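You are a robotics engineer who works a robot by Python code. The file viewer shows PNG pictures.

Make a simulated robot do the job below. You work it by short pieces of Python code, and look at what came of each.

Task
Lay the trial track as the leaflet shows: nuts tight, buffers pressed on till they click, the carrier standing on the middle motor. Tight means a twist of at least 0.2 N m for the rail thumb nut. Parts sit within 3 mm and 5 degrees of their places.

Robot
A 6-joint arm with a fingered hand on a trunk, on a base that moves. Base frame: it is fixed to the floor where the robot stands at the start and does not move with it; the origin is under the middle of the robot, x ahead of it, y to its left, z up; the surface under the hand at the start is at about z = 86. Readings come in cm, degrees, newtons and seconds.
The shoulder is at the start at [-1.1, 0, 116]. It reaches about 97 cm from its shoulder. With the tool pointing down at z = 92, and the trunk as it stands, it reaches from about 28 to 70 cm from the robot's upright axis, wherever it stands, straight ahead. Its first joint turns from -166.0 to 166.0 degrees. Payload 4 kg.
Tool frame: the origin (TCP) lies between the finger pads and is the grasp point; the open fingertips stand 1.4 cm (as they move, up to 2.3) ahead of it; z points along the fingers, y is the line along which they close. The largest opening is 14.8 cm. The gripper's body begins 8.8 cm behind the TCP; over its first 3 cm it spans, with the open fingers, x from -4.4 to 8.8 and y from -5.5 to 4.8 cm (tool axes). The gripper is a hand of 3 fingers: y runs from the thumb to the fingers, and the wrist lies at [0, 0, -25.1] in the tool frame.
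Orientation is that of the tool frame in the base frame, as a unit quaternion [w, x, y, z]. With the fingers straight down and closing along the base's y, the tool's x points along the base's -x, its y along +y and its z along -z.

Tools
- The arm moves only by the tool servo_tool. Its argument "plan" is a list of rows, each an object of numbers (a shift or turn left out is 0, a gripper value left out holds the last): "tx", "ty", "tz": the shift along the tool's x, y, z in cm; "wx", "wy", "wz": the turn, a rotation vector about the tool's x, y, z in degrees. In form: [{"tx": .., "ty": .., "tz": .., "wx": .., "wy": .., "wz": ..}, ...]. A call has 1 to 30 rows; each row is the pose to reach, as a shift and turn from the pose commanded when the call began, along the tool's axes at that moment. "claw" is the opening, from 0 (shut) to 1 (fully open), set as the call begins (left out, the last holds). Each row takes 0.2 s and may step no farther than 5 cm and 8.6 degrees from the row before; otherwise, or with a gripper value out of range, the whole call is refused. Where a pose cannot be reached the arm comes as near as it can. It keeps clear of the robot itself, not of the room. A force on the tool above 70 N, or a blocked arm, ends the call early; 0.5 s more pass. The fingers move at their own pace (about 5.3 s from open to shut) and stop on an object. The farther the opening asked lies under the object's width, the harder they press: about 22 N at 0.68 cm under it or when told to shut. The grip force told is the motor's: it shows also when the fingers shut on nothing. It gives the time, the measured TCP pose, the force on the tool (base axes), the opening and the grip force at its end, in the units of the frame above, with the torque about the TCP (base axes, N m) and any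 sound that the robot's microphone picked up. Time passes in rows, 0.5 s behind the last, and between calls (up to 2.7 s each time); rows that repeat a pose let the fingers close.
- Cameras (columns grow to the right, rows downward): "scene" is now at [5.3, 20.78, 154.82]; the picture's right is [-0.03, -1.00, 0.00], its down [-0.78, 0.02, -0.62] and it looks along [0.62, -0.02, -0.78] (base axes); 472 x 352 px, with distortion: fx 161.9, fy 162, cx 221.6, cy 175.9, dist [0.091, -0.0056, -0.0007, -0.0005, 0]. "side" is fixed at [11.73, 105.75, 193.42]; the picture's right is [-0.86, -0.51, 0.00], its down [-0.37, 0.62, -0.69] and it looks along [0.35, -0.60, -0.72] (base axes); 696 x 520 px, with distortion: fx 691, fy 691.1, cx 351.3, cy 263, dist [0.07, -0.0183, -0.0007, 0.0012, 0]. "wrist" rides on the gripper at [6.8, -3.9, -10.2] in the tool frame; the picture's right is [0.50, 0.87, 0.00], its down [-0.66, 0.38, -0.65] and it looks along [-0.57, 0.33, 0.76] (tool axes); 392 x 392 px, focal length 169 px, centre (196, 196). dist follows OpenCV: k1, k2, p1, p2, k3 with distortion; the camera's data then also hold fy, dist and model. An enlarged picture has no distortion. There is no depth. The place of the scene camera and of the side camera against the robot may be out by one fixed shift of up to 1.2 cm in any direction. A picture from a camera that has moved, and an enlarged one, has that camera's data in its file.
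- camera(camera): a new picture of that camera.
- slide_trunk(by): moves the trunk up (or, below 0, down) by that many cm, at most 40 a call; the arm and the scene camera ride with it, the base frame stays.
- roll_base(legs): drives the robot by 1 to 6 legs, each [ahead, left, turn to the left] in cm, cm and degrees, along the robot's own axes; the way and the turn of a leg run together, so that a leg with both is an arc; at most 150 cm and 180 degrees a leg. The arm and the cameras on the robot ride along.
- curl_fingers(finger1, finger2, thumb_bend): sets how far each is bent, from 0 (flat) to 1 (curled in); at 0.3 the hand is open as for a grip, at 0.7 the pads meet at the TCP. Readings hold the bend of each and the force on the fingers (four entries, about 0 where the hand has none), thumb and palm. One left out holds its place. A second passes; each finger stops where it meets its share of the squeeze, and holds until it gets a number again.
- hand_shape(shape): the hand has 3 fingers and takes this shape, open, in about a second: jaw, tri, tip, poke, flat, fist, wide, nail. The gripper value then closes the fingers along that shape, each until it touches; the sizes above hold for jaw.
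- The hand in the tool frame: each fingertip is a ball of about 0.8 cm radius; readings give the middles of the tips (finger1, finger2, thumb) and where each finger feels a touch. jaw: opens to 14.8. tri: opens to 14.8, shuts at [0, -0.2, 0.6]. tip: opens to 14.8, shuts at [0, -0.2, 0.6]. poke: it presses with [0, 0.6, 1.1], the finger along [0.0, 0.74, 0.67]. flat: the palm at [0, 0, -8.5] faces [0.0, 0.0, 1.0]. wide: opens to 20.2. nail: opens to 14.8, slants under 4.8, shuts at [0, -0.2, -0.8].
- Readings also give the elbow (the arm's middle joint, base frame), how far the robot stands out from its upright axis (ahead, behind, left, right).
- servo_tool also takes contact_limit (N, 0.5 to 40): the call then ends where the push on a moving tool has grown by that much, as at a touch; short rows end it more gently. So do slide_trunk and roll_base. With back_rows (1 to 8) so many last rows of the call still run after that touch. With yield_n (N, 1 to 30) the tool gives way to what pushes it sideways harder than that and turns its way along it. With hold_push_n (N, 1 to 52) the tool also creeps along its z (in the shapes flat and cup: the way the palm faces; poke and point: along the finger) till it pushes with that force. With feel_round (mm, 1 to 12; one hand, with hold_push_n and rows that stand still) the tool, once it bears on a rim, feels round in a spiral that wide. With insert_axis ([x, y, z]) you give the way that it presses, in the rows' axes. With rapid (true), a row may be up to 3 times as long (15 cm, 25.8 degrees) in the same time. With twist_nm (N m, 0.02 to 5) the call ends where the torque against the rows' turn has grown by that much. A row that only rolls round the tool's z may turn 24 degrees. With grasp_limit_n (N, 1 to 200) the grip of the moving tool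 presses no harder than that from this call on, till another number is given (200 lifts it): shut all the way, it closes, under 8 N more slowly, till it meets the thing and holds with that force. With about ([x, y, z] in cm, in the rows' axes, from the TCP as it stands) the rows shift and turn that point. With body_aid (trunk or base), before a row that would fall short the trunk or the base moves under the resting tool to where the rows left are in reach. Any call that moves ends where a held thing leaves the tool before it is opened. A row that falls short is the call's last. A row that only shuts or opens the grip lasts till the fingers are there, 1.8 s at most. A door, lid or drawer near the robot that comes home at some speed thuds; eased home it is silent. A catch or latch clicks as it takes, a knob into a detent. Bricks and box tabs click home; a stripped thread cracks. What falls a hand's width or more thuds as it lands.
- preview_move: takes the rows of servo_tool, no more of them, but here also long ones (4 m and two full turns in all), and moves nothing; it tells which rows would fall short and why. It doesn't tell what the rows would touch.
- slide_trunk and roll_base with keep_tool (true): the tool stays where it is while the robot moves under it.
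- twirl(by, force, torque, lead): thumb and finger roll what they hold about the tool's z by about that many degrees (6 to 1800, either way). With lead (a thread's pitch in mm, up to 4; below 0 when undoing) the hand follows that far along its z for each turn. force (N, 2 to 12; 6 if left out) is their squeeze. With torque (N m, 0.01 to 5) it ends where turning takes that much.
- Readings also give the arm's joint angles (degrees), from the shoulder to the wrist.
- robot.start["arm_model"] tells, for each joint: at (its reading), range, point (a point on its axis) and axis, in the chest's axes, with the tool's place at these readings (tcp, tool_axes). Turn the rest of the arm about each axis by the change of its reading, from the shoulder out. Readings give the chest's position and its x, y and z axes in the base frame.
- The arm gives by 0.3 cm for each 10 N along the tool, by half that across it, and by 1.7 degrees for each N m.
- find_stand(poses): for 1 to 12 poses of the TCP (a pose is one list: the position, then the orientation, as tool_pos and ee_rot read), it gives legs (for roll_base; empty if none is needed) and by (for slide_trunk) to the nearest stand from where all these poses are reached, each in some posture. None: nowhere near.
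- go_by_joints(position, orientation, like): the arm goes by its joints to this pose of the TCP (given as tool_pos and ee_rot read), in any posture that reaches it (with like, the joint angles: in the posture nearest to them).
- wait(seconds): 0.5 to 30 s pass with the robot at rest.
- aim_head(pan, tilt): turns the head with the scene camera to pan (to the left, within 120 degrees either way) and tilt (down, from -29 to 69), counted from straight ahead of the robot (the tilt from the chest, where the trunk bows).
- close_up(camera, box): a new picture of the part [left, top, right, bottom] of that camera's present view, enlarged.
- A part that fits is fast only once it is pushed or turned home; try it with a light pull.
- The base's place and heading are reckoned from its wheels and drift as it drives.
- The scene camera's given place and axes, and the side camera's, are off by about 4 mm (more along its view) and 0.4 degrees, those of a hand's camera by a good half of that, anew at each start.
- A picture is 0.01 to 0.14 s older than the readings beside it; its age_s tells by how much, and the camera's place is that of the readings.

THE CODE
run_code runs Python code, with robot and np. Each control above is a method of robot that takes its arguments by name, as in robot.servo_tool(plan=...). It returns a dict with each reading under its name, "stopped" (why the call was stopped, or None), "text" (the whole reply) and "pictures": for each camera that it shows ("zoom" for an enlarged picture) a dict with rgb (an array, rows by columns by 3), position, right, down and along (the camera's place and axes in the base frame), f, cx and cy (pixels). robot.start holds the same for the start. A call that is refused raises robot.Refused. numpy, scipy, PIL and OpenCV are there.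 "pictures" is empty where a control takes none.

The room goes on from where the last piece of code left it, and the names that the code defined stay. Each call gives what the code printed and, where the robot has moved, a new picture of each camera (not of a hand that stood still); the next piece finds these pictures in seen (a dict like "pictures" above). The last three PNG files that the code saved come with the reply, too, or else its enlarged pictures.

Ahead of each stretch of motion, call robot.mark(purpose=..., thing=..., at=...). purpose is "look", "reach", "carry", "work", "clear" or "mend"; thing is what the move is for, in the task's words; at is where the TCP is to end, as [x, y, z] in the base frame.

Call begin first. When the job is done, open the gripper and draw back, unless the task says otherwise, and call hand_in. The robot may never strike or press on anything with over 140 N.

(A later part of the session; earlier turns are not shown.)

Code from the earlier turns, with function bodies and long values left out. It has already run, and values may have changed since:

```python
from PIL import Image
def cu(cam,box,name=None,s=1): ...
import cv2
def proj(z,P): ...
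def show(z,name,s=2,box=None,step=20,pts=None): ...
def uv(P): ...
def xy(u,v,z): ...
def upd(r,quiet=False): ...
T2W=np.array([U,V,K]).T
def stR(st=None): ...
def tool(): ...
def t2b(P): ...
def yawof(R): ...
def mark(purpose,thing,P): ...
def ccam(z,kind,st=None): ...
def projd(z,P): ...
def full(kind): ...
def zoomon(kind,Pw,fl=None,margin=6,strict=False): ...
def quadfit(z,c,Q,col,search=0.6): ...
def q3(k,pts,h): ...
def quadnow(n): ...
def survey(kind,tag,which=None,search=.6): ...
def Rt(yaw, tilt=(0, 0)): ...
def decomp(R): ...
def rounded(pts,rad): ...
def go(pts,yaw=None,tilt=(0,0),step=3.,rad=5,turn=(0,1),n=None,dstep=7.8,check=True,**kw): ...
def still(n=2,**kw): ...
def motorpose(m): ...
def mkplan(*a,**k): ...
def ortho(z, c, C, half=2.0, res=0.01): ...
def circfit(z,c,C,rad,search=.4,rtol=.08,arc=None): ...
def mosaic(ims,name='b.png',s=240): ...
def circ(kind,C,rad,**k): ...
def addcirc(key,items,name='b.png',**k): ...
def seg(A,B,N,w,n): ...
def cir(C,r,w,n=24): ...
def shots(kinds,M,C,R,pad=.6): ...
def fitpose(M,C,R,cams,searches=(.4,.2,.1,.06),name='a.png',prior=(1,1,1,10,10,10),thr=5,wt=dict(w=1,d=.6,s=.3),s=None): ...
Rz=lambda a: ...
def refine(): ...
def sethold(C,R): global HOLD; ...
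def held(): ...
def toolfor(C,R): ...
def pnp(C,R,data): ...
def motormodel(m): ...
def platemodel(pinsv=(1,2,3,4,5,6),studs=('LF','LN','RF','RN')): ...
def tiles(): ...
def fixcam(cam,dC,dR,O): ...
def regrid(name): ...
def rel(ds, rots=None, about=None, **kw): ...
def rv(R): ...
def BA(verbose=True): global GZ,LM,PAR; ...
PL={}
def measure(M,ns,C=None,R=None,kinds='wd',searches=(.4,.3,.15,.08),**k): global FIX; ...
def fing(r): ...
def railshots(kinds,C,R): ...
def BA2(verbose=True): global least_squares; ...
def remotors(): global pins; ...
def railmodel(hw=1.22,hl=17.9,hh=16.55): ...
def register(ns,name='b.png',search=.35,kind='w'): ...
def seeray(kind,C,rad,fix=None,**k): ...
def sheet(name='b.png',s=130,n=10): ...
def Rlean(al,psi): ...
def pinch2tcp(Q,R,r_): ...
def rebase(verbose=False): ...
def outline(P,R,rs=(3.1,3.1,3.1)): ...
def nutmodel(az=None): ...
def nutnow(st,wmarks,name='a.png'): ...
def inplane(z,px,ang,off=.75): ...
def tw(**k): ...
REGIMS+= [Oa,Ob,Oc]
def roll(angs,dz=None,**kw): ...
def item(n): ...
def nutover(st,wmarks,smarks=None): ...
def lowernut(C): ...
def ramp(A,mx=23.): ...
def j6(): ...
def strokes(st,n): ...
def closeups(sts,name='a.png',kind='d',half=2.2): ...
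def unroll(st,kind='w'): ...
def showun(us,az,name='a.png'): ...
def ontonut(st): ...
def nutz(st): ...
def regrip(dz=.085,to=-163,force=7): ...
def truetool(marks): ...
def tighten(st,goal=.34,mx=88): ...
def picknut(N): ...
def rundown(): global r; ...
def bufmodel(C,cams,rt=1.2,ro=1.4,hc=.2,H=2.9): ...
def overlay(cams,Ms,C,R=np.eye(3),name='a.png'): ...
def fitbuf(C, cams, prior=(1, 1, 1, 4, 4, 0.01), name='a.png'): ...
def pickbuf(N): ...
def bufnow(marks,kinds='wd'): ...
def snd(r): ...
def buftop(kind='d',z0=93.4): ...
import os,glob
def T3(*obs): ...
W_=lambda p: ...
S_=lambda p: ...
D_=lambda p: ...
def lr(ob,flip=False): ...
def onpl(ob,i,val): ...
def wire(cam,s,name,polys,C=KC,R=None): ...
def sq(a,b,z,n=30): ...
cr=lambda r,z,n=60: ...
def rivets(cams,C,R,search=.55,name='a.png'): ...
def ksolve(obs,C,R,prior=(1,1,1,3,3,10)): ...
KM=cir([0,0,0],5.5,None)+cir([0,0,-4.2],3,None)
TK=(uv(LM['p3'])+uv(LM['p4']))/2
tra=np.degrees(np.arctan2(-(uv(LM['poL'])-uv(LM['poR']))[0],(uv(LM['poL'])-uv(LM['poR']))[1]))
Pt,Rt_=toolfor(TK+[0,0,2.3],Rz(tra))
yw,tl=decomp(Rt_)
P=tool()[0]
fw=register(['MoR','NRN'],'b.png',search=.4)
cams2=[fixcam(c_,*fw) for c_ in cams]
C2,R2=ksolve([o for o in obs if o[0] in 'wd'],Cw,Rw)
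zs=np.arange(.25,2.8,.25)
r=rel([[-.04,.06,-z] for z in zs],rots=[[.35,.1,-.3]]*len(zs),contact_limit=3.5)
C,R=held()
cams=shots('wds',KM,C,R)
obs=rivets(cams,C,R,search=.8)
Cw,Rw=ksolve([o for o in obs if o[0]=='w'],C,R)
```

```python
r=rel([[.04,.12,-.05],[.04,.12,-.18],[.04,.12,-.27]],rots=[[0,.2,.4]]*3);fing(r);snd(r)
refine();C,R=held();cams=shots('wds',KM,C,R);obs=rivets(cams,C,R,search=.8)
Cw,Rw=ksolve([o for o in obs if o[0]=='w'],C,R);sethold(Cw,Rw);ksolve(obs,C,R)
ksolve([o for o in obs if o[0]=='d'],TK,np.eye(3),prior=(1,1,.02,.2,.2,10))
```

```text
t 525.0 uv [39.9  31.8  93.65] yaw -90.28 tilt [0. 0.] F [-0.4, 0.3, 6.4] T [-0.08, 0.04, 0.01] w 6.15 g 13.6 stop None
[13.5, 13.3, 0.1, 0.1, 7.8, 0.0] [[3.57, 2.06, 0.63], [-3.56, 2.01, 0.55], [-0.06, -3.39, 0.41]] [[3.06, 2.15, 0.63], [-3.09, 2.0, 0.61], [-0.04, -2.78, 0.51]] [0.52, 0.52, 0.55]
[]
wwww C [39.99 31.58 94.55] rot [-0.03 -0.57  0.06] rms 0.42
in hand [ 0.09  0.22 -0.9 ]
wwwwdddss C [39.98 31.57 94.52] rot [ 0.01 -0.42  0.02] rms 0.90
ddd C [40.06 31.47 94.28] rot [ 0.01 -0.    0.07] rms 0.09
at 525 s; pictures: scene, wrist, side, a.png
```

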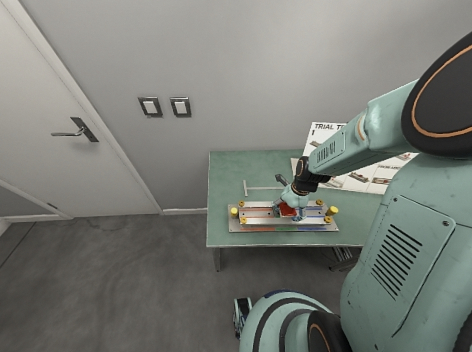

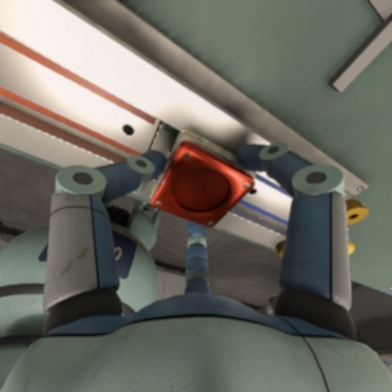

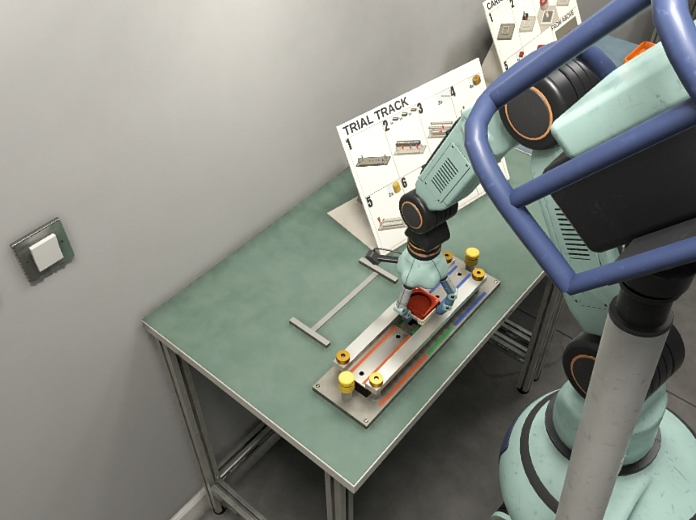

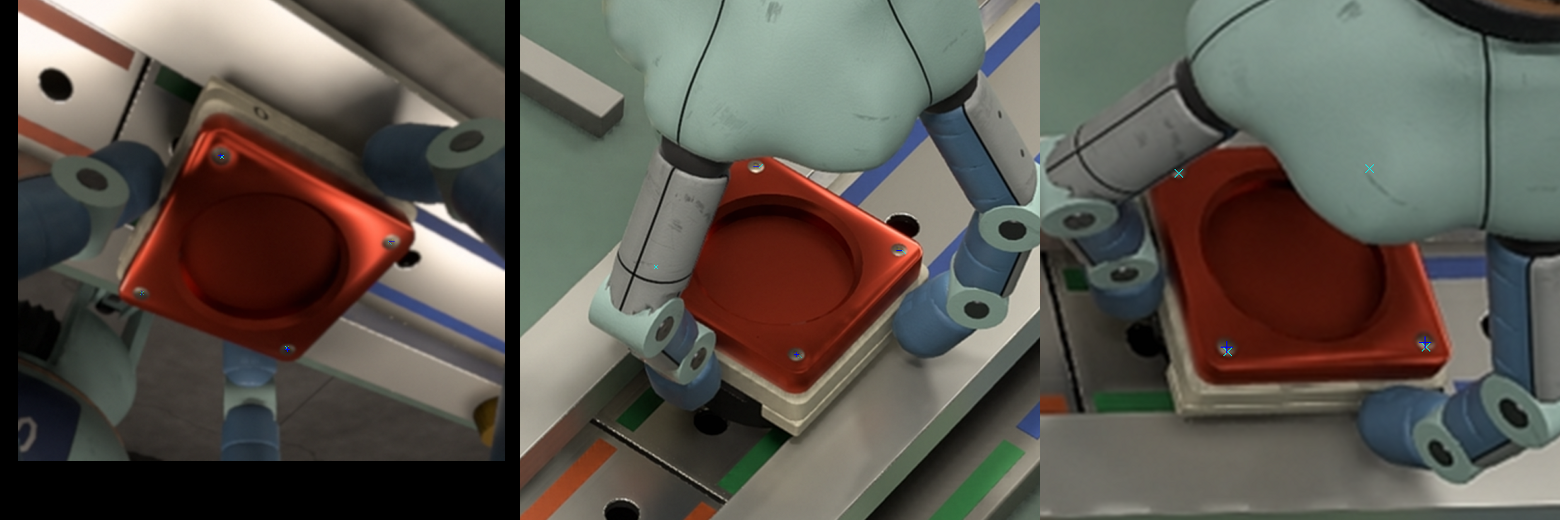

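```python
fw=register(['MoR','NRF','MbL'],'b.png',search=.4);REGIMS.clear()
cams2=[fixcam(c_,*fw) for c_ in cams];obs=rivets(cams2,Cw,Rw,search=.8,name=None)
C1,R1=ksolve([o for o in obs if o[0]=='w'],Cw,Rw);C2,R2=ksolve([o for o in obs if o[0] in 'wd'],Cw,Rw);C3,R3=ksolve([o for o in obs if o[0] in 'sd'],Cw,Rw)
z3=zoomon('d',[xy(39.9,33,91)]);cd=ccam(z3,'d')
PO=[(sq(3.1,3.1,-2.1),(255,255,0)),(cr(2.3,-4.25),(255,0,255))]
wire(('d',z3,cd),4,'a.png',PO,C2,R2)
I=np.asarray(z3['rgb']).astype(float);p=proj(cd,xy(39.9,33,91)).astype(int)
J=(255*(I/255)**.5).astype(np.uint8)[p[1]-110:p[1]+90,p[0]-130:p[0]+130];Image.fromarray(J).resize((1040,800),Image.BICUBIC).save('c.png')
```

```text
reg w [-0.06 -0.01  0.11 -0.2  -0.    0.01] {'MoR': 0.01, 'NRF': 0.01, 'MbL': 0.02}
wwww C [40.05 31.58 94.44] rot [ 0.16 -0.56  0.05] rms 0.41
wwwwddd C [40.03 31.57 94.4 ] rot [ 0.07 -0.33  0.04] rms 0.53
dddss C [40.06 31.48 94.29] rot [ 0.16 -0.11  0.06] rms 0.14
at 525 s; pictures: b.png, a.png, c.png
```

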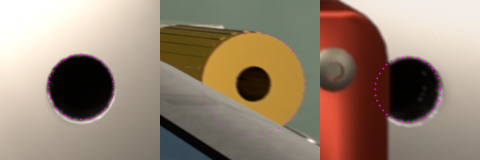

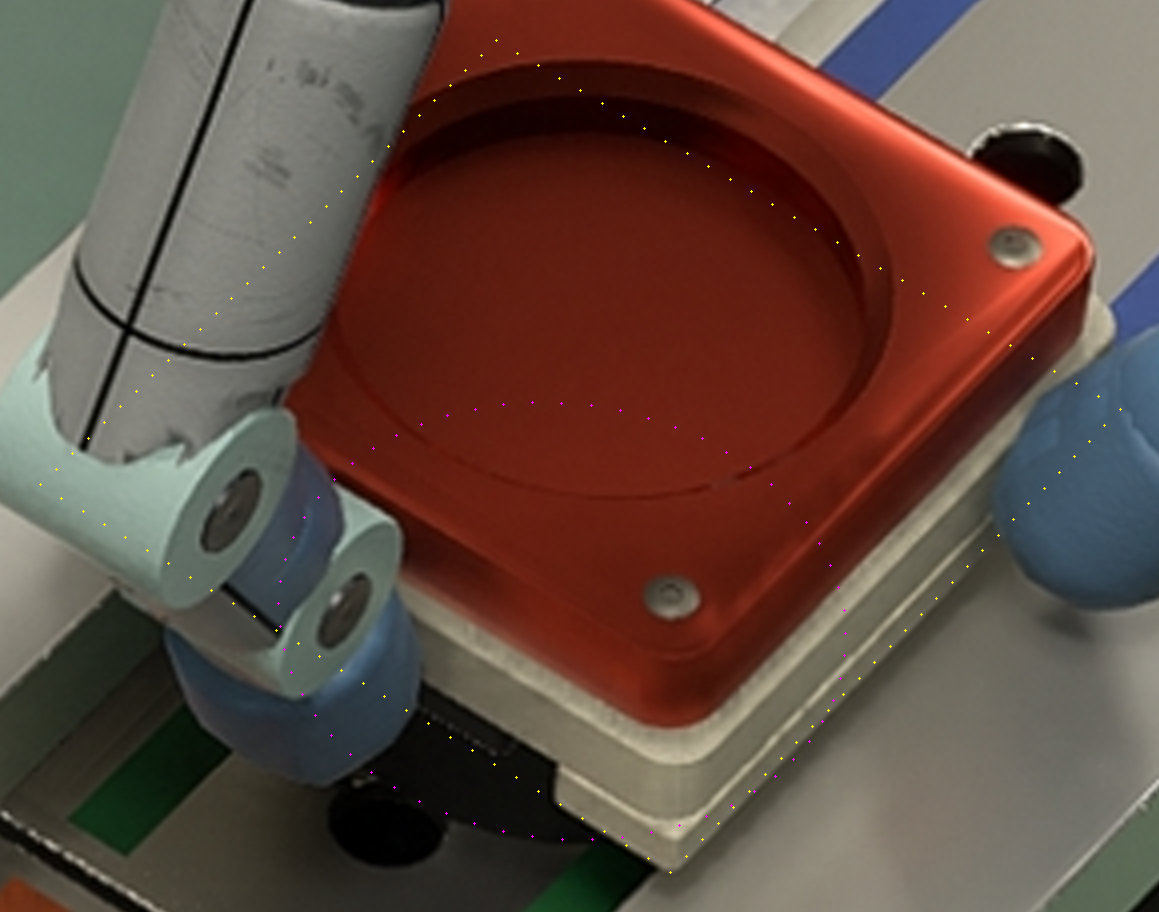

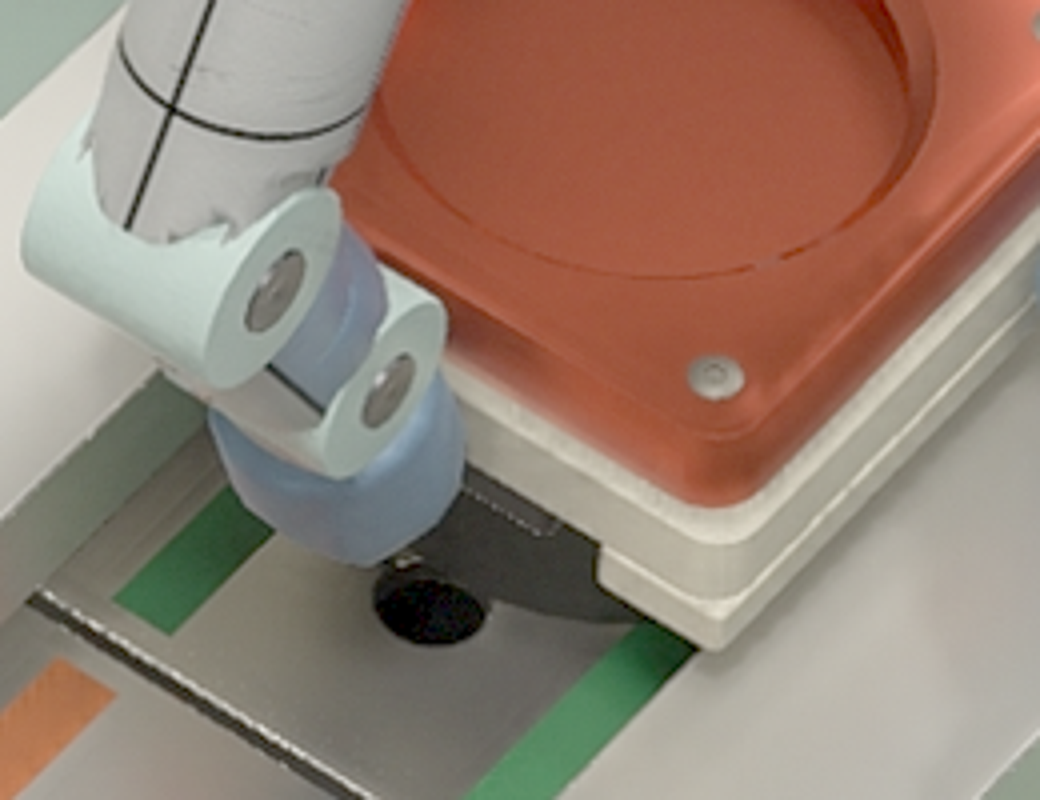

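```python
r=rel([[-.05,.06,.14],[-.1,.12,.17]]);fing(r);snd(r)
def kcheck(C=None,R=None,marks=('MoR','NRF'),name='a.png'):
    refine()
    if C is None: C,R=held()
    cams=shots('wds',KM,C,R)
    if marks:
        fw=register(list(marks),'b.png',search=.4);REGIMS.clear();cams=[fixcam(c_,*fw) for c_ in cams]
    obs=rivets(cams,C,R,search=.8,name=name)
    o=ksolve(obs,C,R);ksolve([o_ for o_ in obs if o_[0]=='d'],TK+[0,0,.04],np.eye(3),prior=(1,1,.02,.2,.2,10));return o
kcheck();print(TK)
```

```text
t 525.6 uv [39.94 31.85 93.72] yaw -90.17 tilt [0. 0.] F [0.5, -1.5, 0.2] T [-0.05, 0.02, 0.01] w 6.15 g 14.1 stop None
[13.8, 13.0, 0.0, 0.0, 7.0, 0.0] [[3.57, 2.06, 0.63], [-3.56, 2.01, 0.55], [-0.06, -3.39, 0.41]] [[3.1, 2.14, 0.61], [-3.07, 2.16, 0.61], [0.07, -2.83, 0.51]] [0.52, 0.52, 0.55]
[]
reg w [ 0.05  0.03  0.16 -0.02 -0.    0.06] {'MoR': 0.0, 'NRF': 0.0}
wwwwddss C [39.91 31.7  94.39] rot [ 0.01 -0.3   0.38] rms 0.72
dd C [39.93 31.62 94.32] rot [ 0.01 -0.    0.34] rms 0.08
[39.93 31.64 94.28]
at 526 s; pictures: scene, wrist, side, b.png, a.png
```

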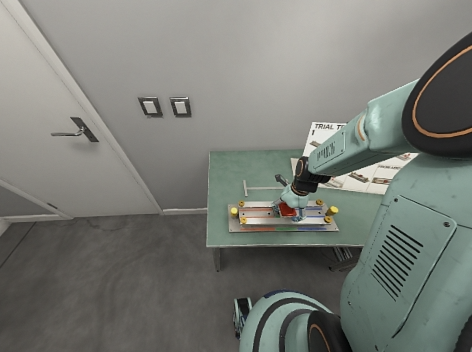

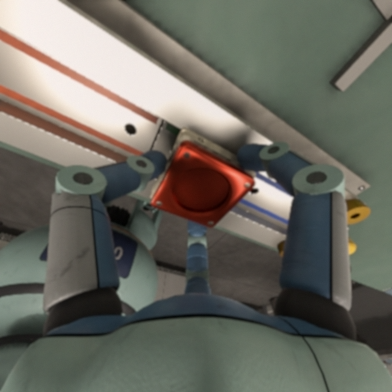

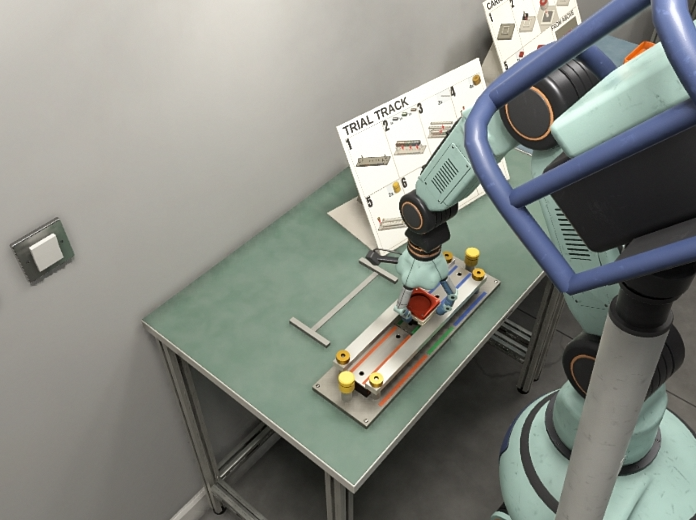

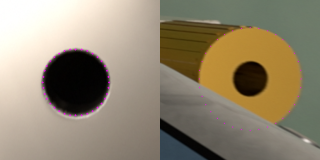

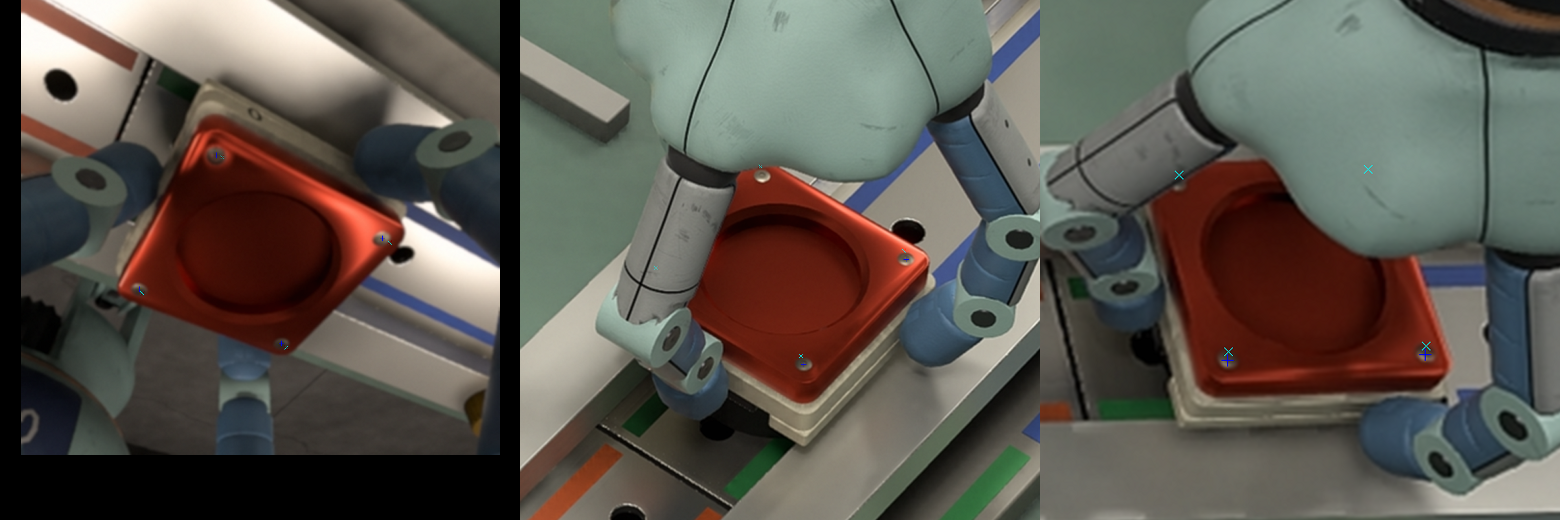

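```python
mark('clear','carrier',tool()[0])
r=still(4,claw=.60);fing(r);snd(r)
kcheck(TK+[0,0,.05],np.eye(3),marks=('MoR',));
```

```text
t 527.4 uv [39.82 31.9  93.59] yaw -90.28 tilt [-0.01  0.11] F [0.1, 1.1, -0.8] T [0.0, 0.03, 0.0] w 8.91 g 0.0 stop None
[0.0, 0.0, 0.1, 0.0, 0.1, 0.0] [[4.56, 2.67, 0.68], [-4.53, 2.76, 0.63], [-0.01, -5.17, 0.57]] None [0.46, 0.46, 0.46]
['mean force: [-0.09, 0.04, 0.27]']
reg w [-0.02 -0.02  0.01 -0.    0.    0.  ] {'MoR': 0.0}
wwwwddss C [39.92 31.69 94.43] rot [-0.28 -0.23  0.44] rms 0.80
dd C [39.93 31.61 94.32] rot [ 0.01 -0.    0.31] rms 0.12
at 527 s; pictures: scene, wrist, side, b.png, a.png
```

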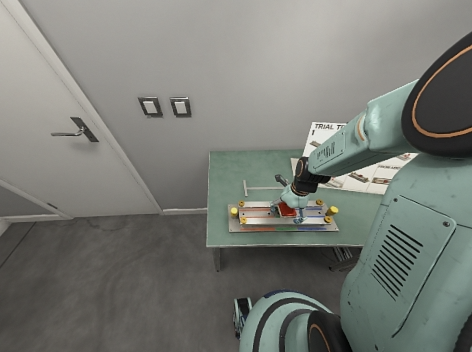

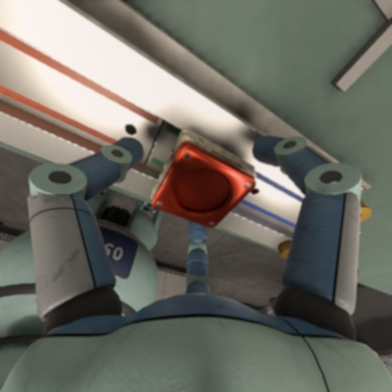

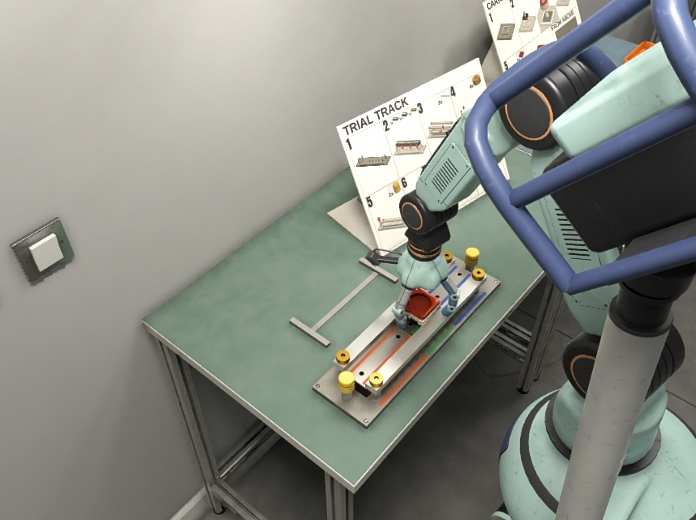

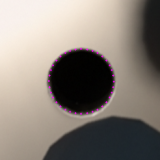

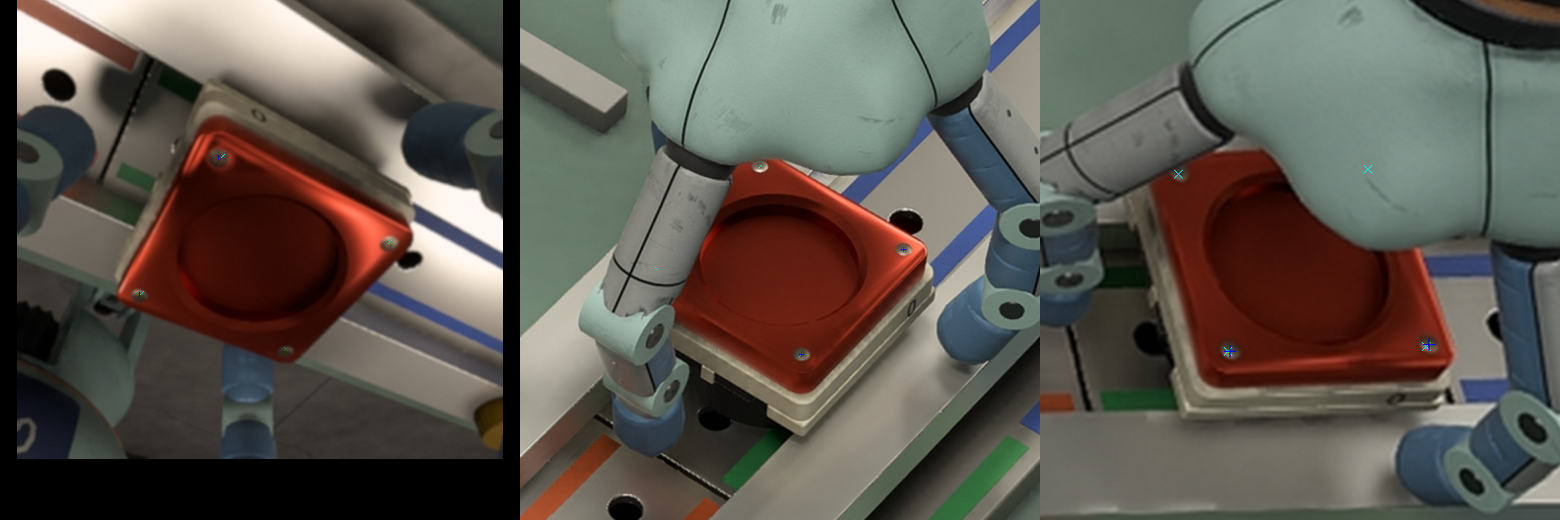

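```python
P=tool()[0];E_=(33,17,112)
mark('clear','carrier',E_)
r=go([(P[0],P[1],104),E_],step=3,rad=5,claw=1.);snd(r);fing(r)
print(kcheck(TK+[0,0,.05],np.eye(3),marks=(),name=None)[0])
z=cu('side',[300,235,510,435]);show(z,'a.png',1.9,step=0)
z=cu('scene',[222,165,350,260]);show(z,'b.png',2.8,step=0)
z=cu('side',[330,50,560,260]);show(z,'c.png',1.9,step=0)
```

```text
t 530.1 uv [ 33.07  17.03 112.04] yaw -90.28 tilt [-0.25  0.21] F [0.1, 0.1, 0.3] T [0.02, -0.01, -0.03] w 14.76 g 0.0 stop None
[]
[0.1, 0.0, 0.0, 0.1, 0.0, 0.0] [[7.11, 4.12, 0.59], [-7.09, 4.15, 0.56], [0.08, -8.24, 0.61]] None [0.3, 0.3, 0.3]
wddddssss C [39.83 31.63 94.4 ] rot [ 0.14  0.01 -0.09] rms 1.54
dddd C [39.93 31.62 94.32] rot [ 0.01 -0.    0.32] rms 0.09
[39.83 31.63 94.4 ]
at 530 s; pictures: scene, wrist, side, a.png, b.png, c.png
```

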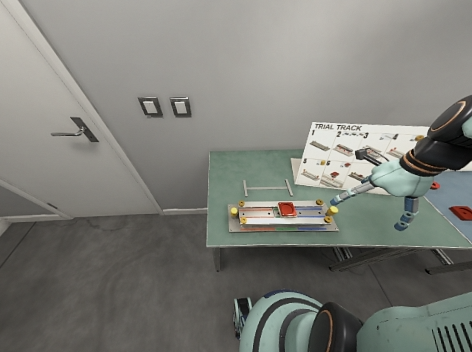

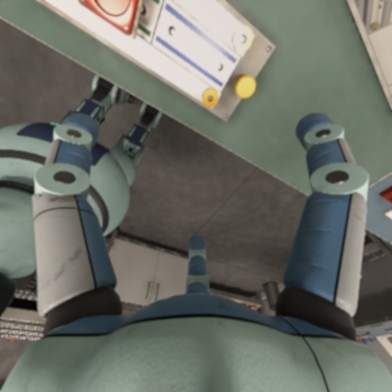

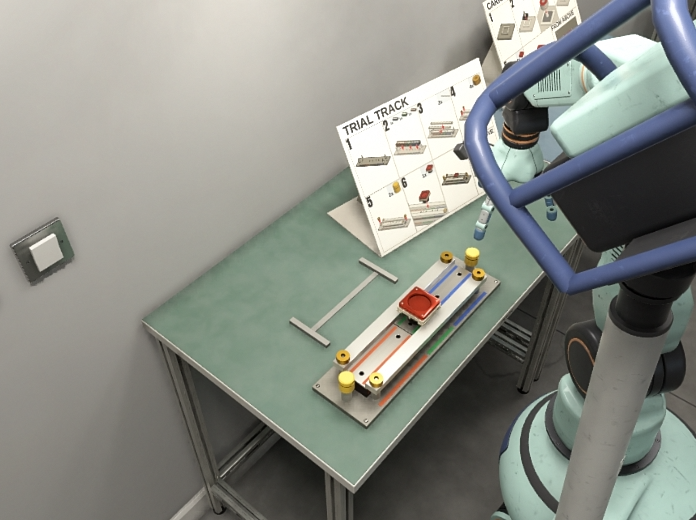

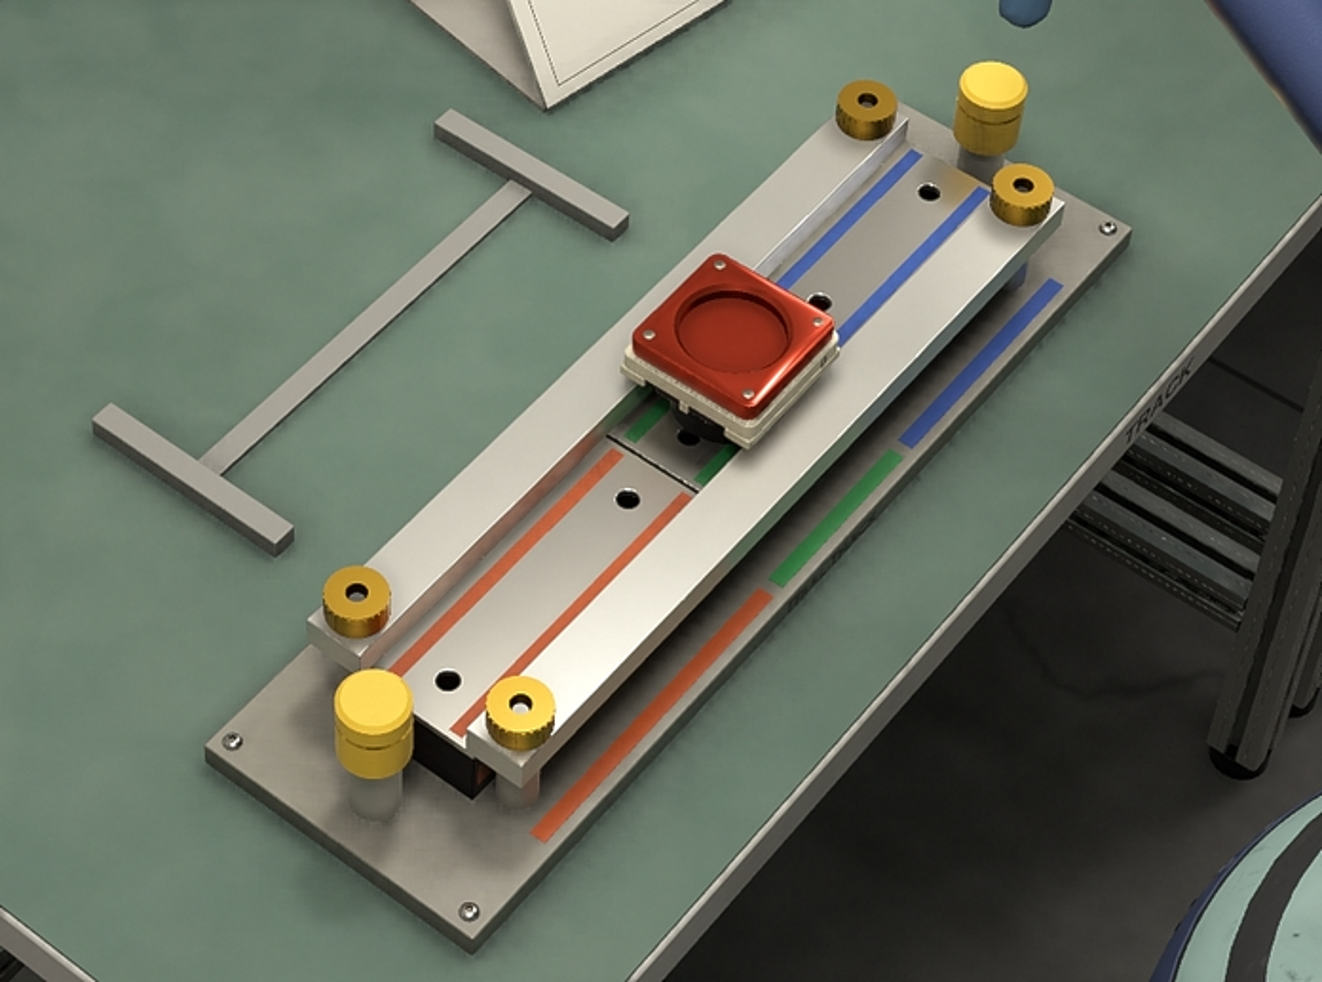

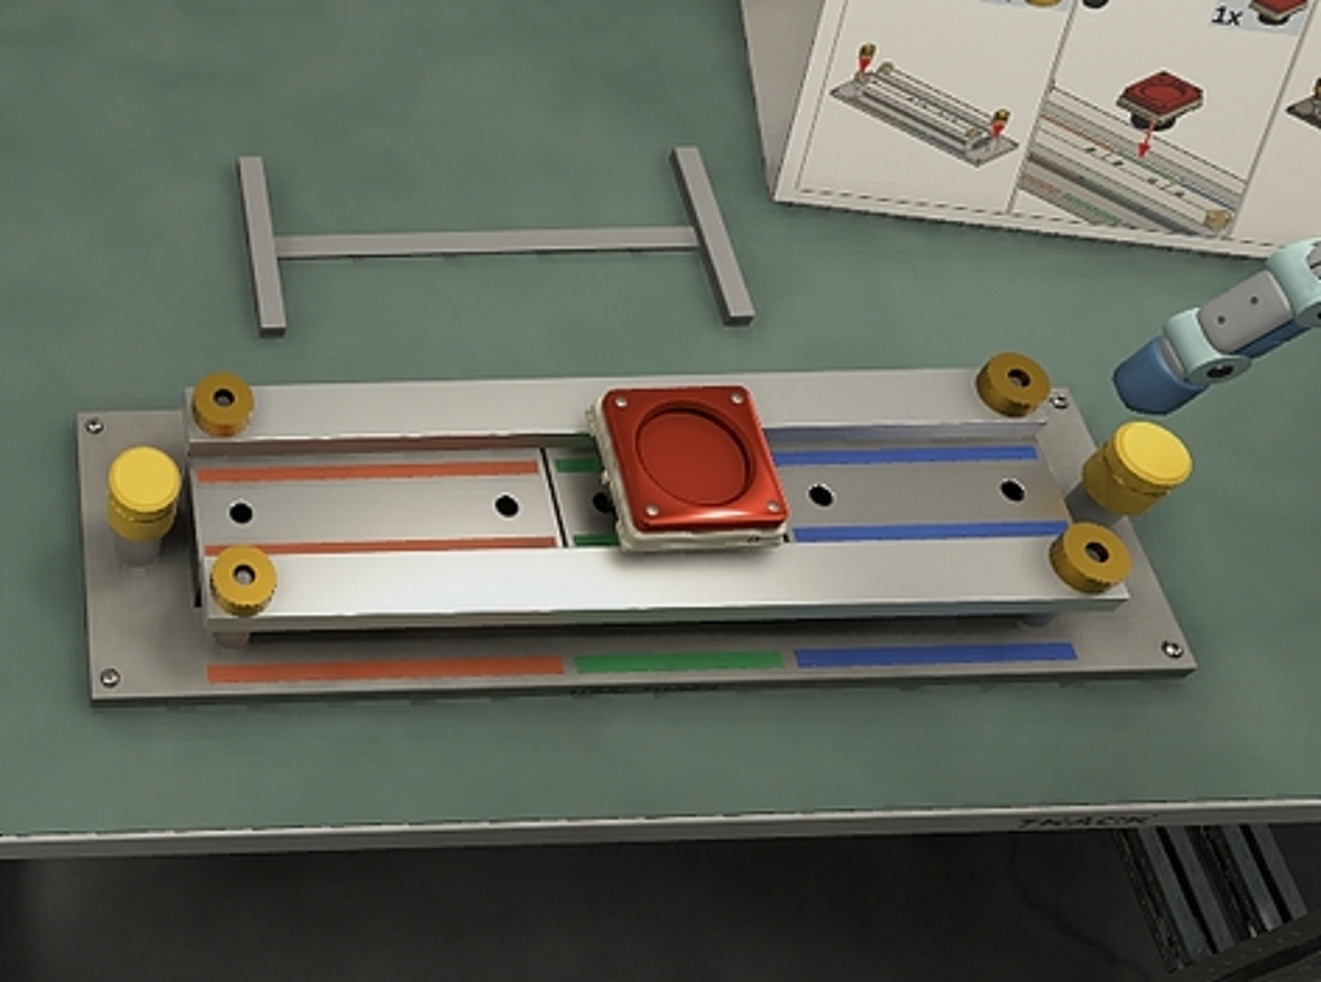

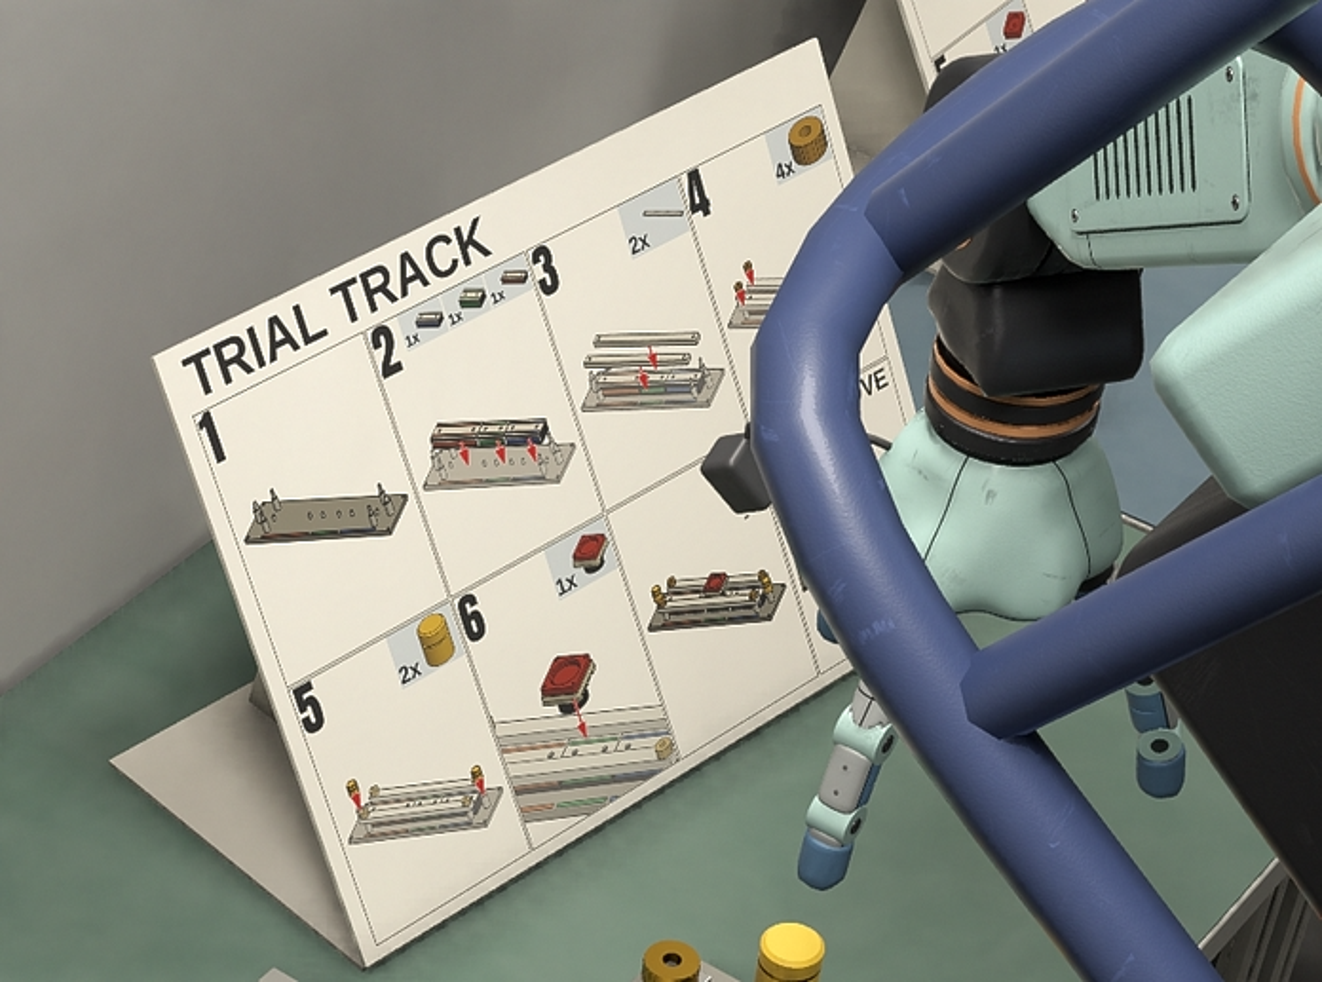

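```python
A_=np.array([57.6,20.46,86.25]);B_=np.array([49.85,-20.9,86.25]);T_=np.array([72,18,112.6]);ex=(B_-A_)/np.linalg.norm(B_-A_);ey=T_-A_;ey-=ex*(ey@ex);ey/=np.linalg.norm(ey)
def rect(kind,x0,x1,y0,y1,ppc=100):
    z=zoomon(kind,[xy(*(A_+ex*x+ey*y)) for x in(x0,x1) for y in(y0,y1)]);c=ccam(z,kind)
    X,Y=np.meshgrid(np.arange(x0,x1,1/ppc),np.arange(y1,y0,-1/ppc));Pw=(A_+X[...,None]*ex+Y[...,None]*ey).reshape(-1,3)@T2W.T
    p=proj(c,Pw).reshape(*X.shape,2).astype(np.float32)
    return cv2.remap(np.asarray(z['rgb']).astype(np.uint8),p[...,0],p[...,1],cv2.INTER_CUBIC)
Image.fromarray(rect('d',20.5,31.5,3,11)).save('a.png');Image.fromarray(rect('d',10.5,21.5,0,12,85)).save('b.png')
zz=cu('scene',[365,160,444,219]);show(zz,'c.png',2,step=0)
import shutil;shutil.copy('a.png','a0.tmp')
for k in('poL','poR'):
    S=uv(LM[k]);print(k,buftop())
shutil.move('a0.tmp','a.png');os.utime('a.png')
register(['MoL','MoR','MbR','NLF','NLN','NRF','NRN'],None,kind='d');REGIMS.clear()
```

```text
d C [39.97 53.32 93.48] rot [0. 0. 0.] inl 90 / 118
poL 93.48058596043862
d C [39.89 13.01 93.54] rot [ 0.  0. -0.] inl 93 / 118
poR 93.53561949367698
reg d [-0.04  0.03  0.06 -0.   -0.03  0.02] {'MoL': 0.0, 'MoR': 0.01, 'MbR': 0.04, 'NLF': 0.01, 'NLN': 0.02, 'NRF': 0.04, 'NRN': 0.02}
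at 530 s; pictures: b.png, c.png, a.png
```

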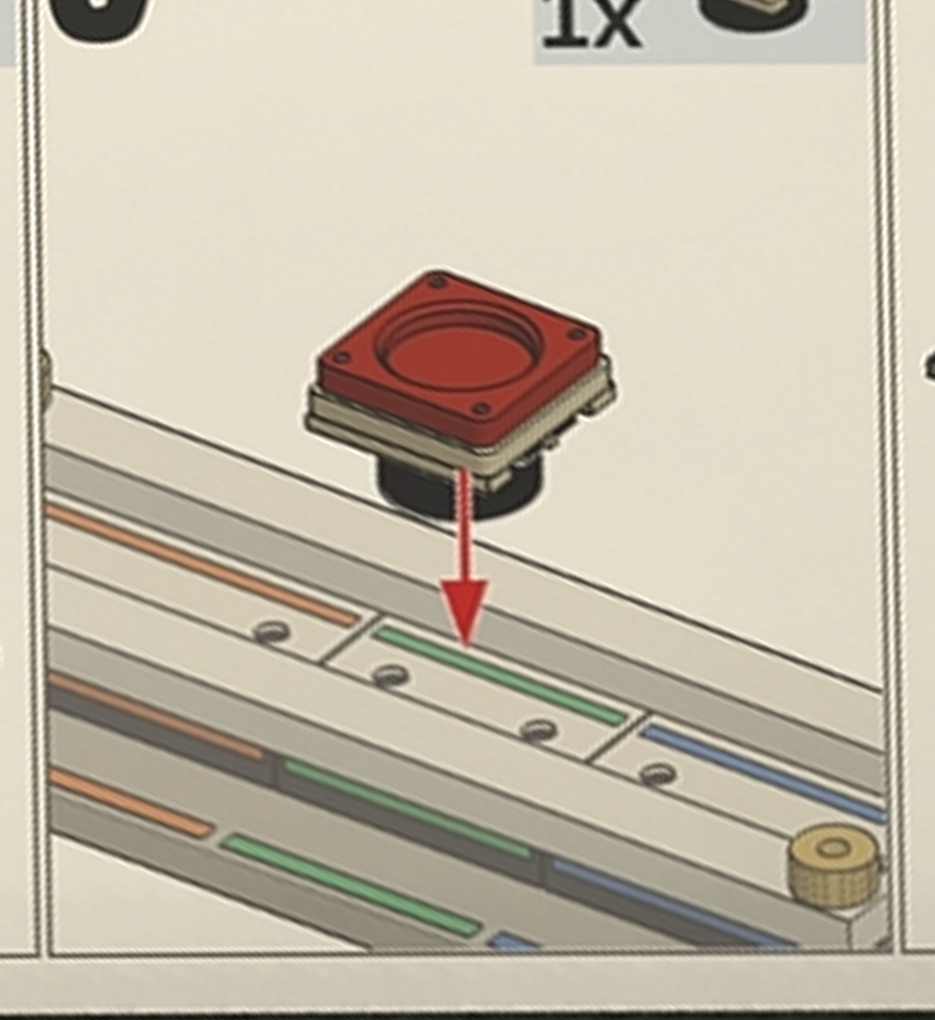

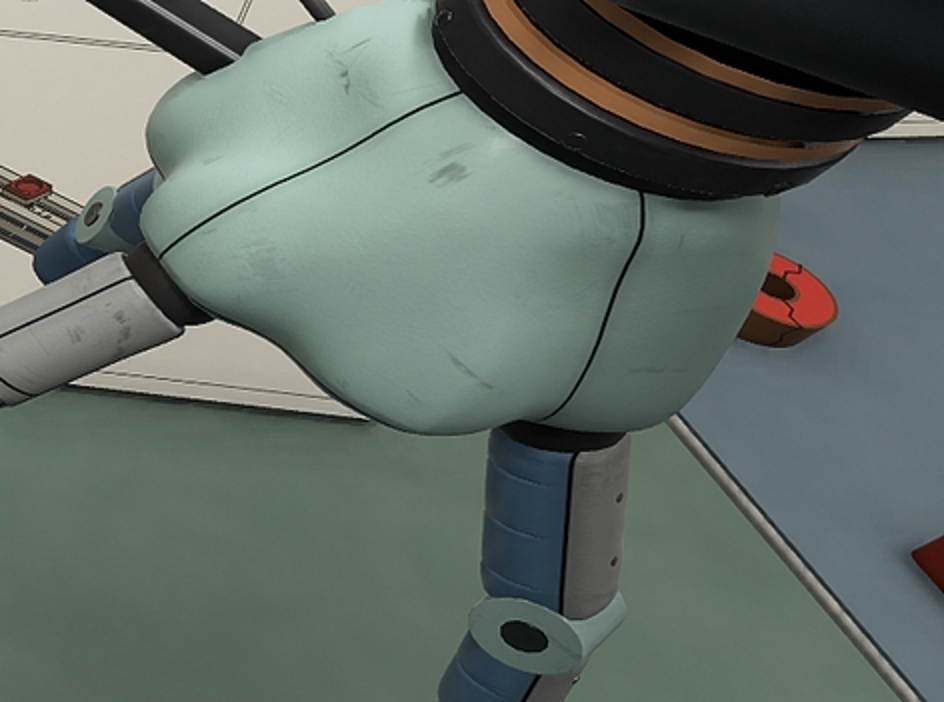

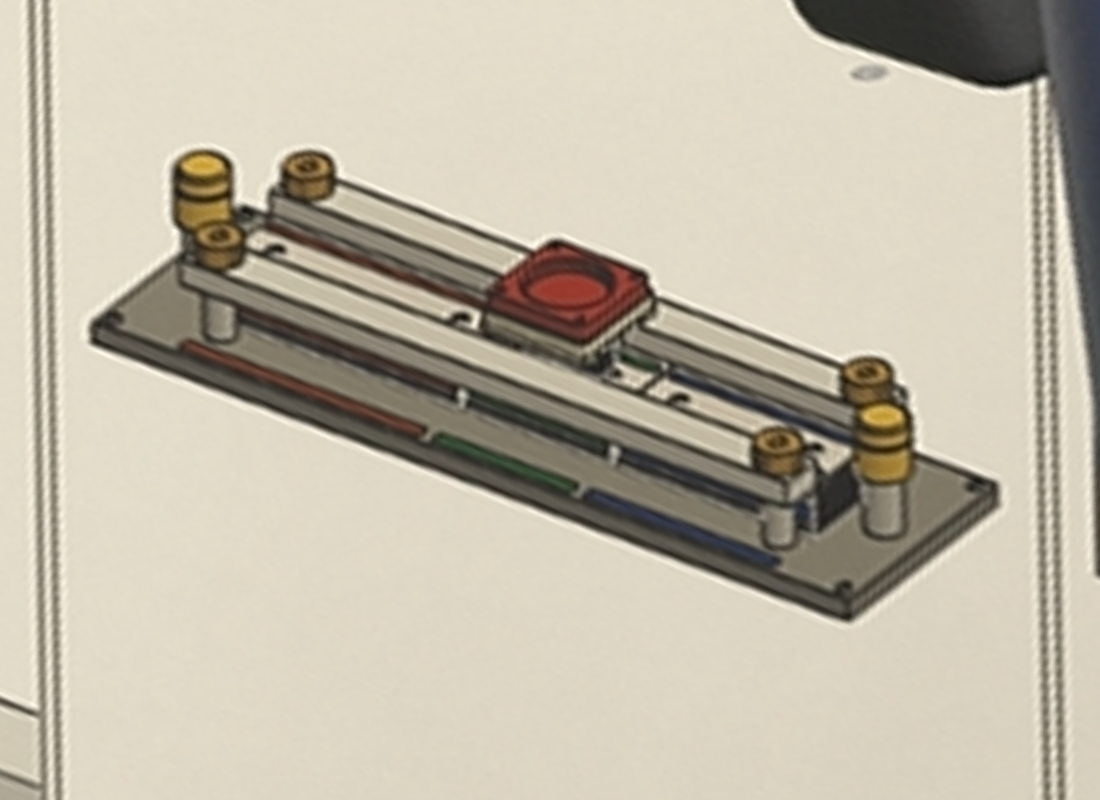

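Request:
hand_in()

```text
Handed in.
```

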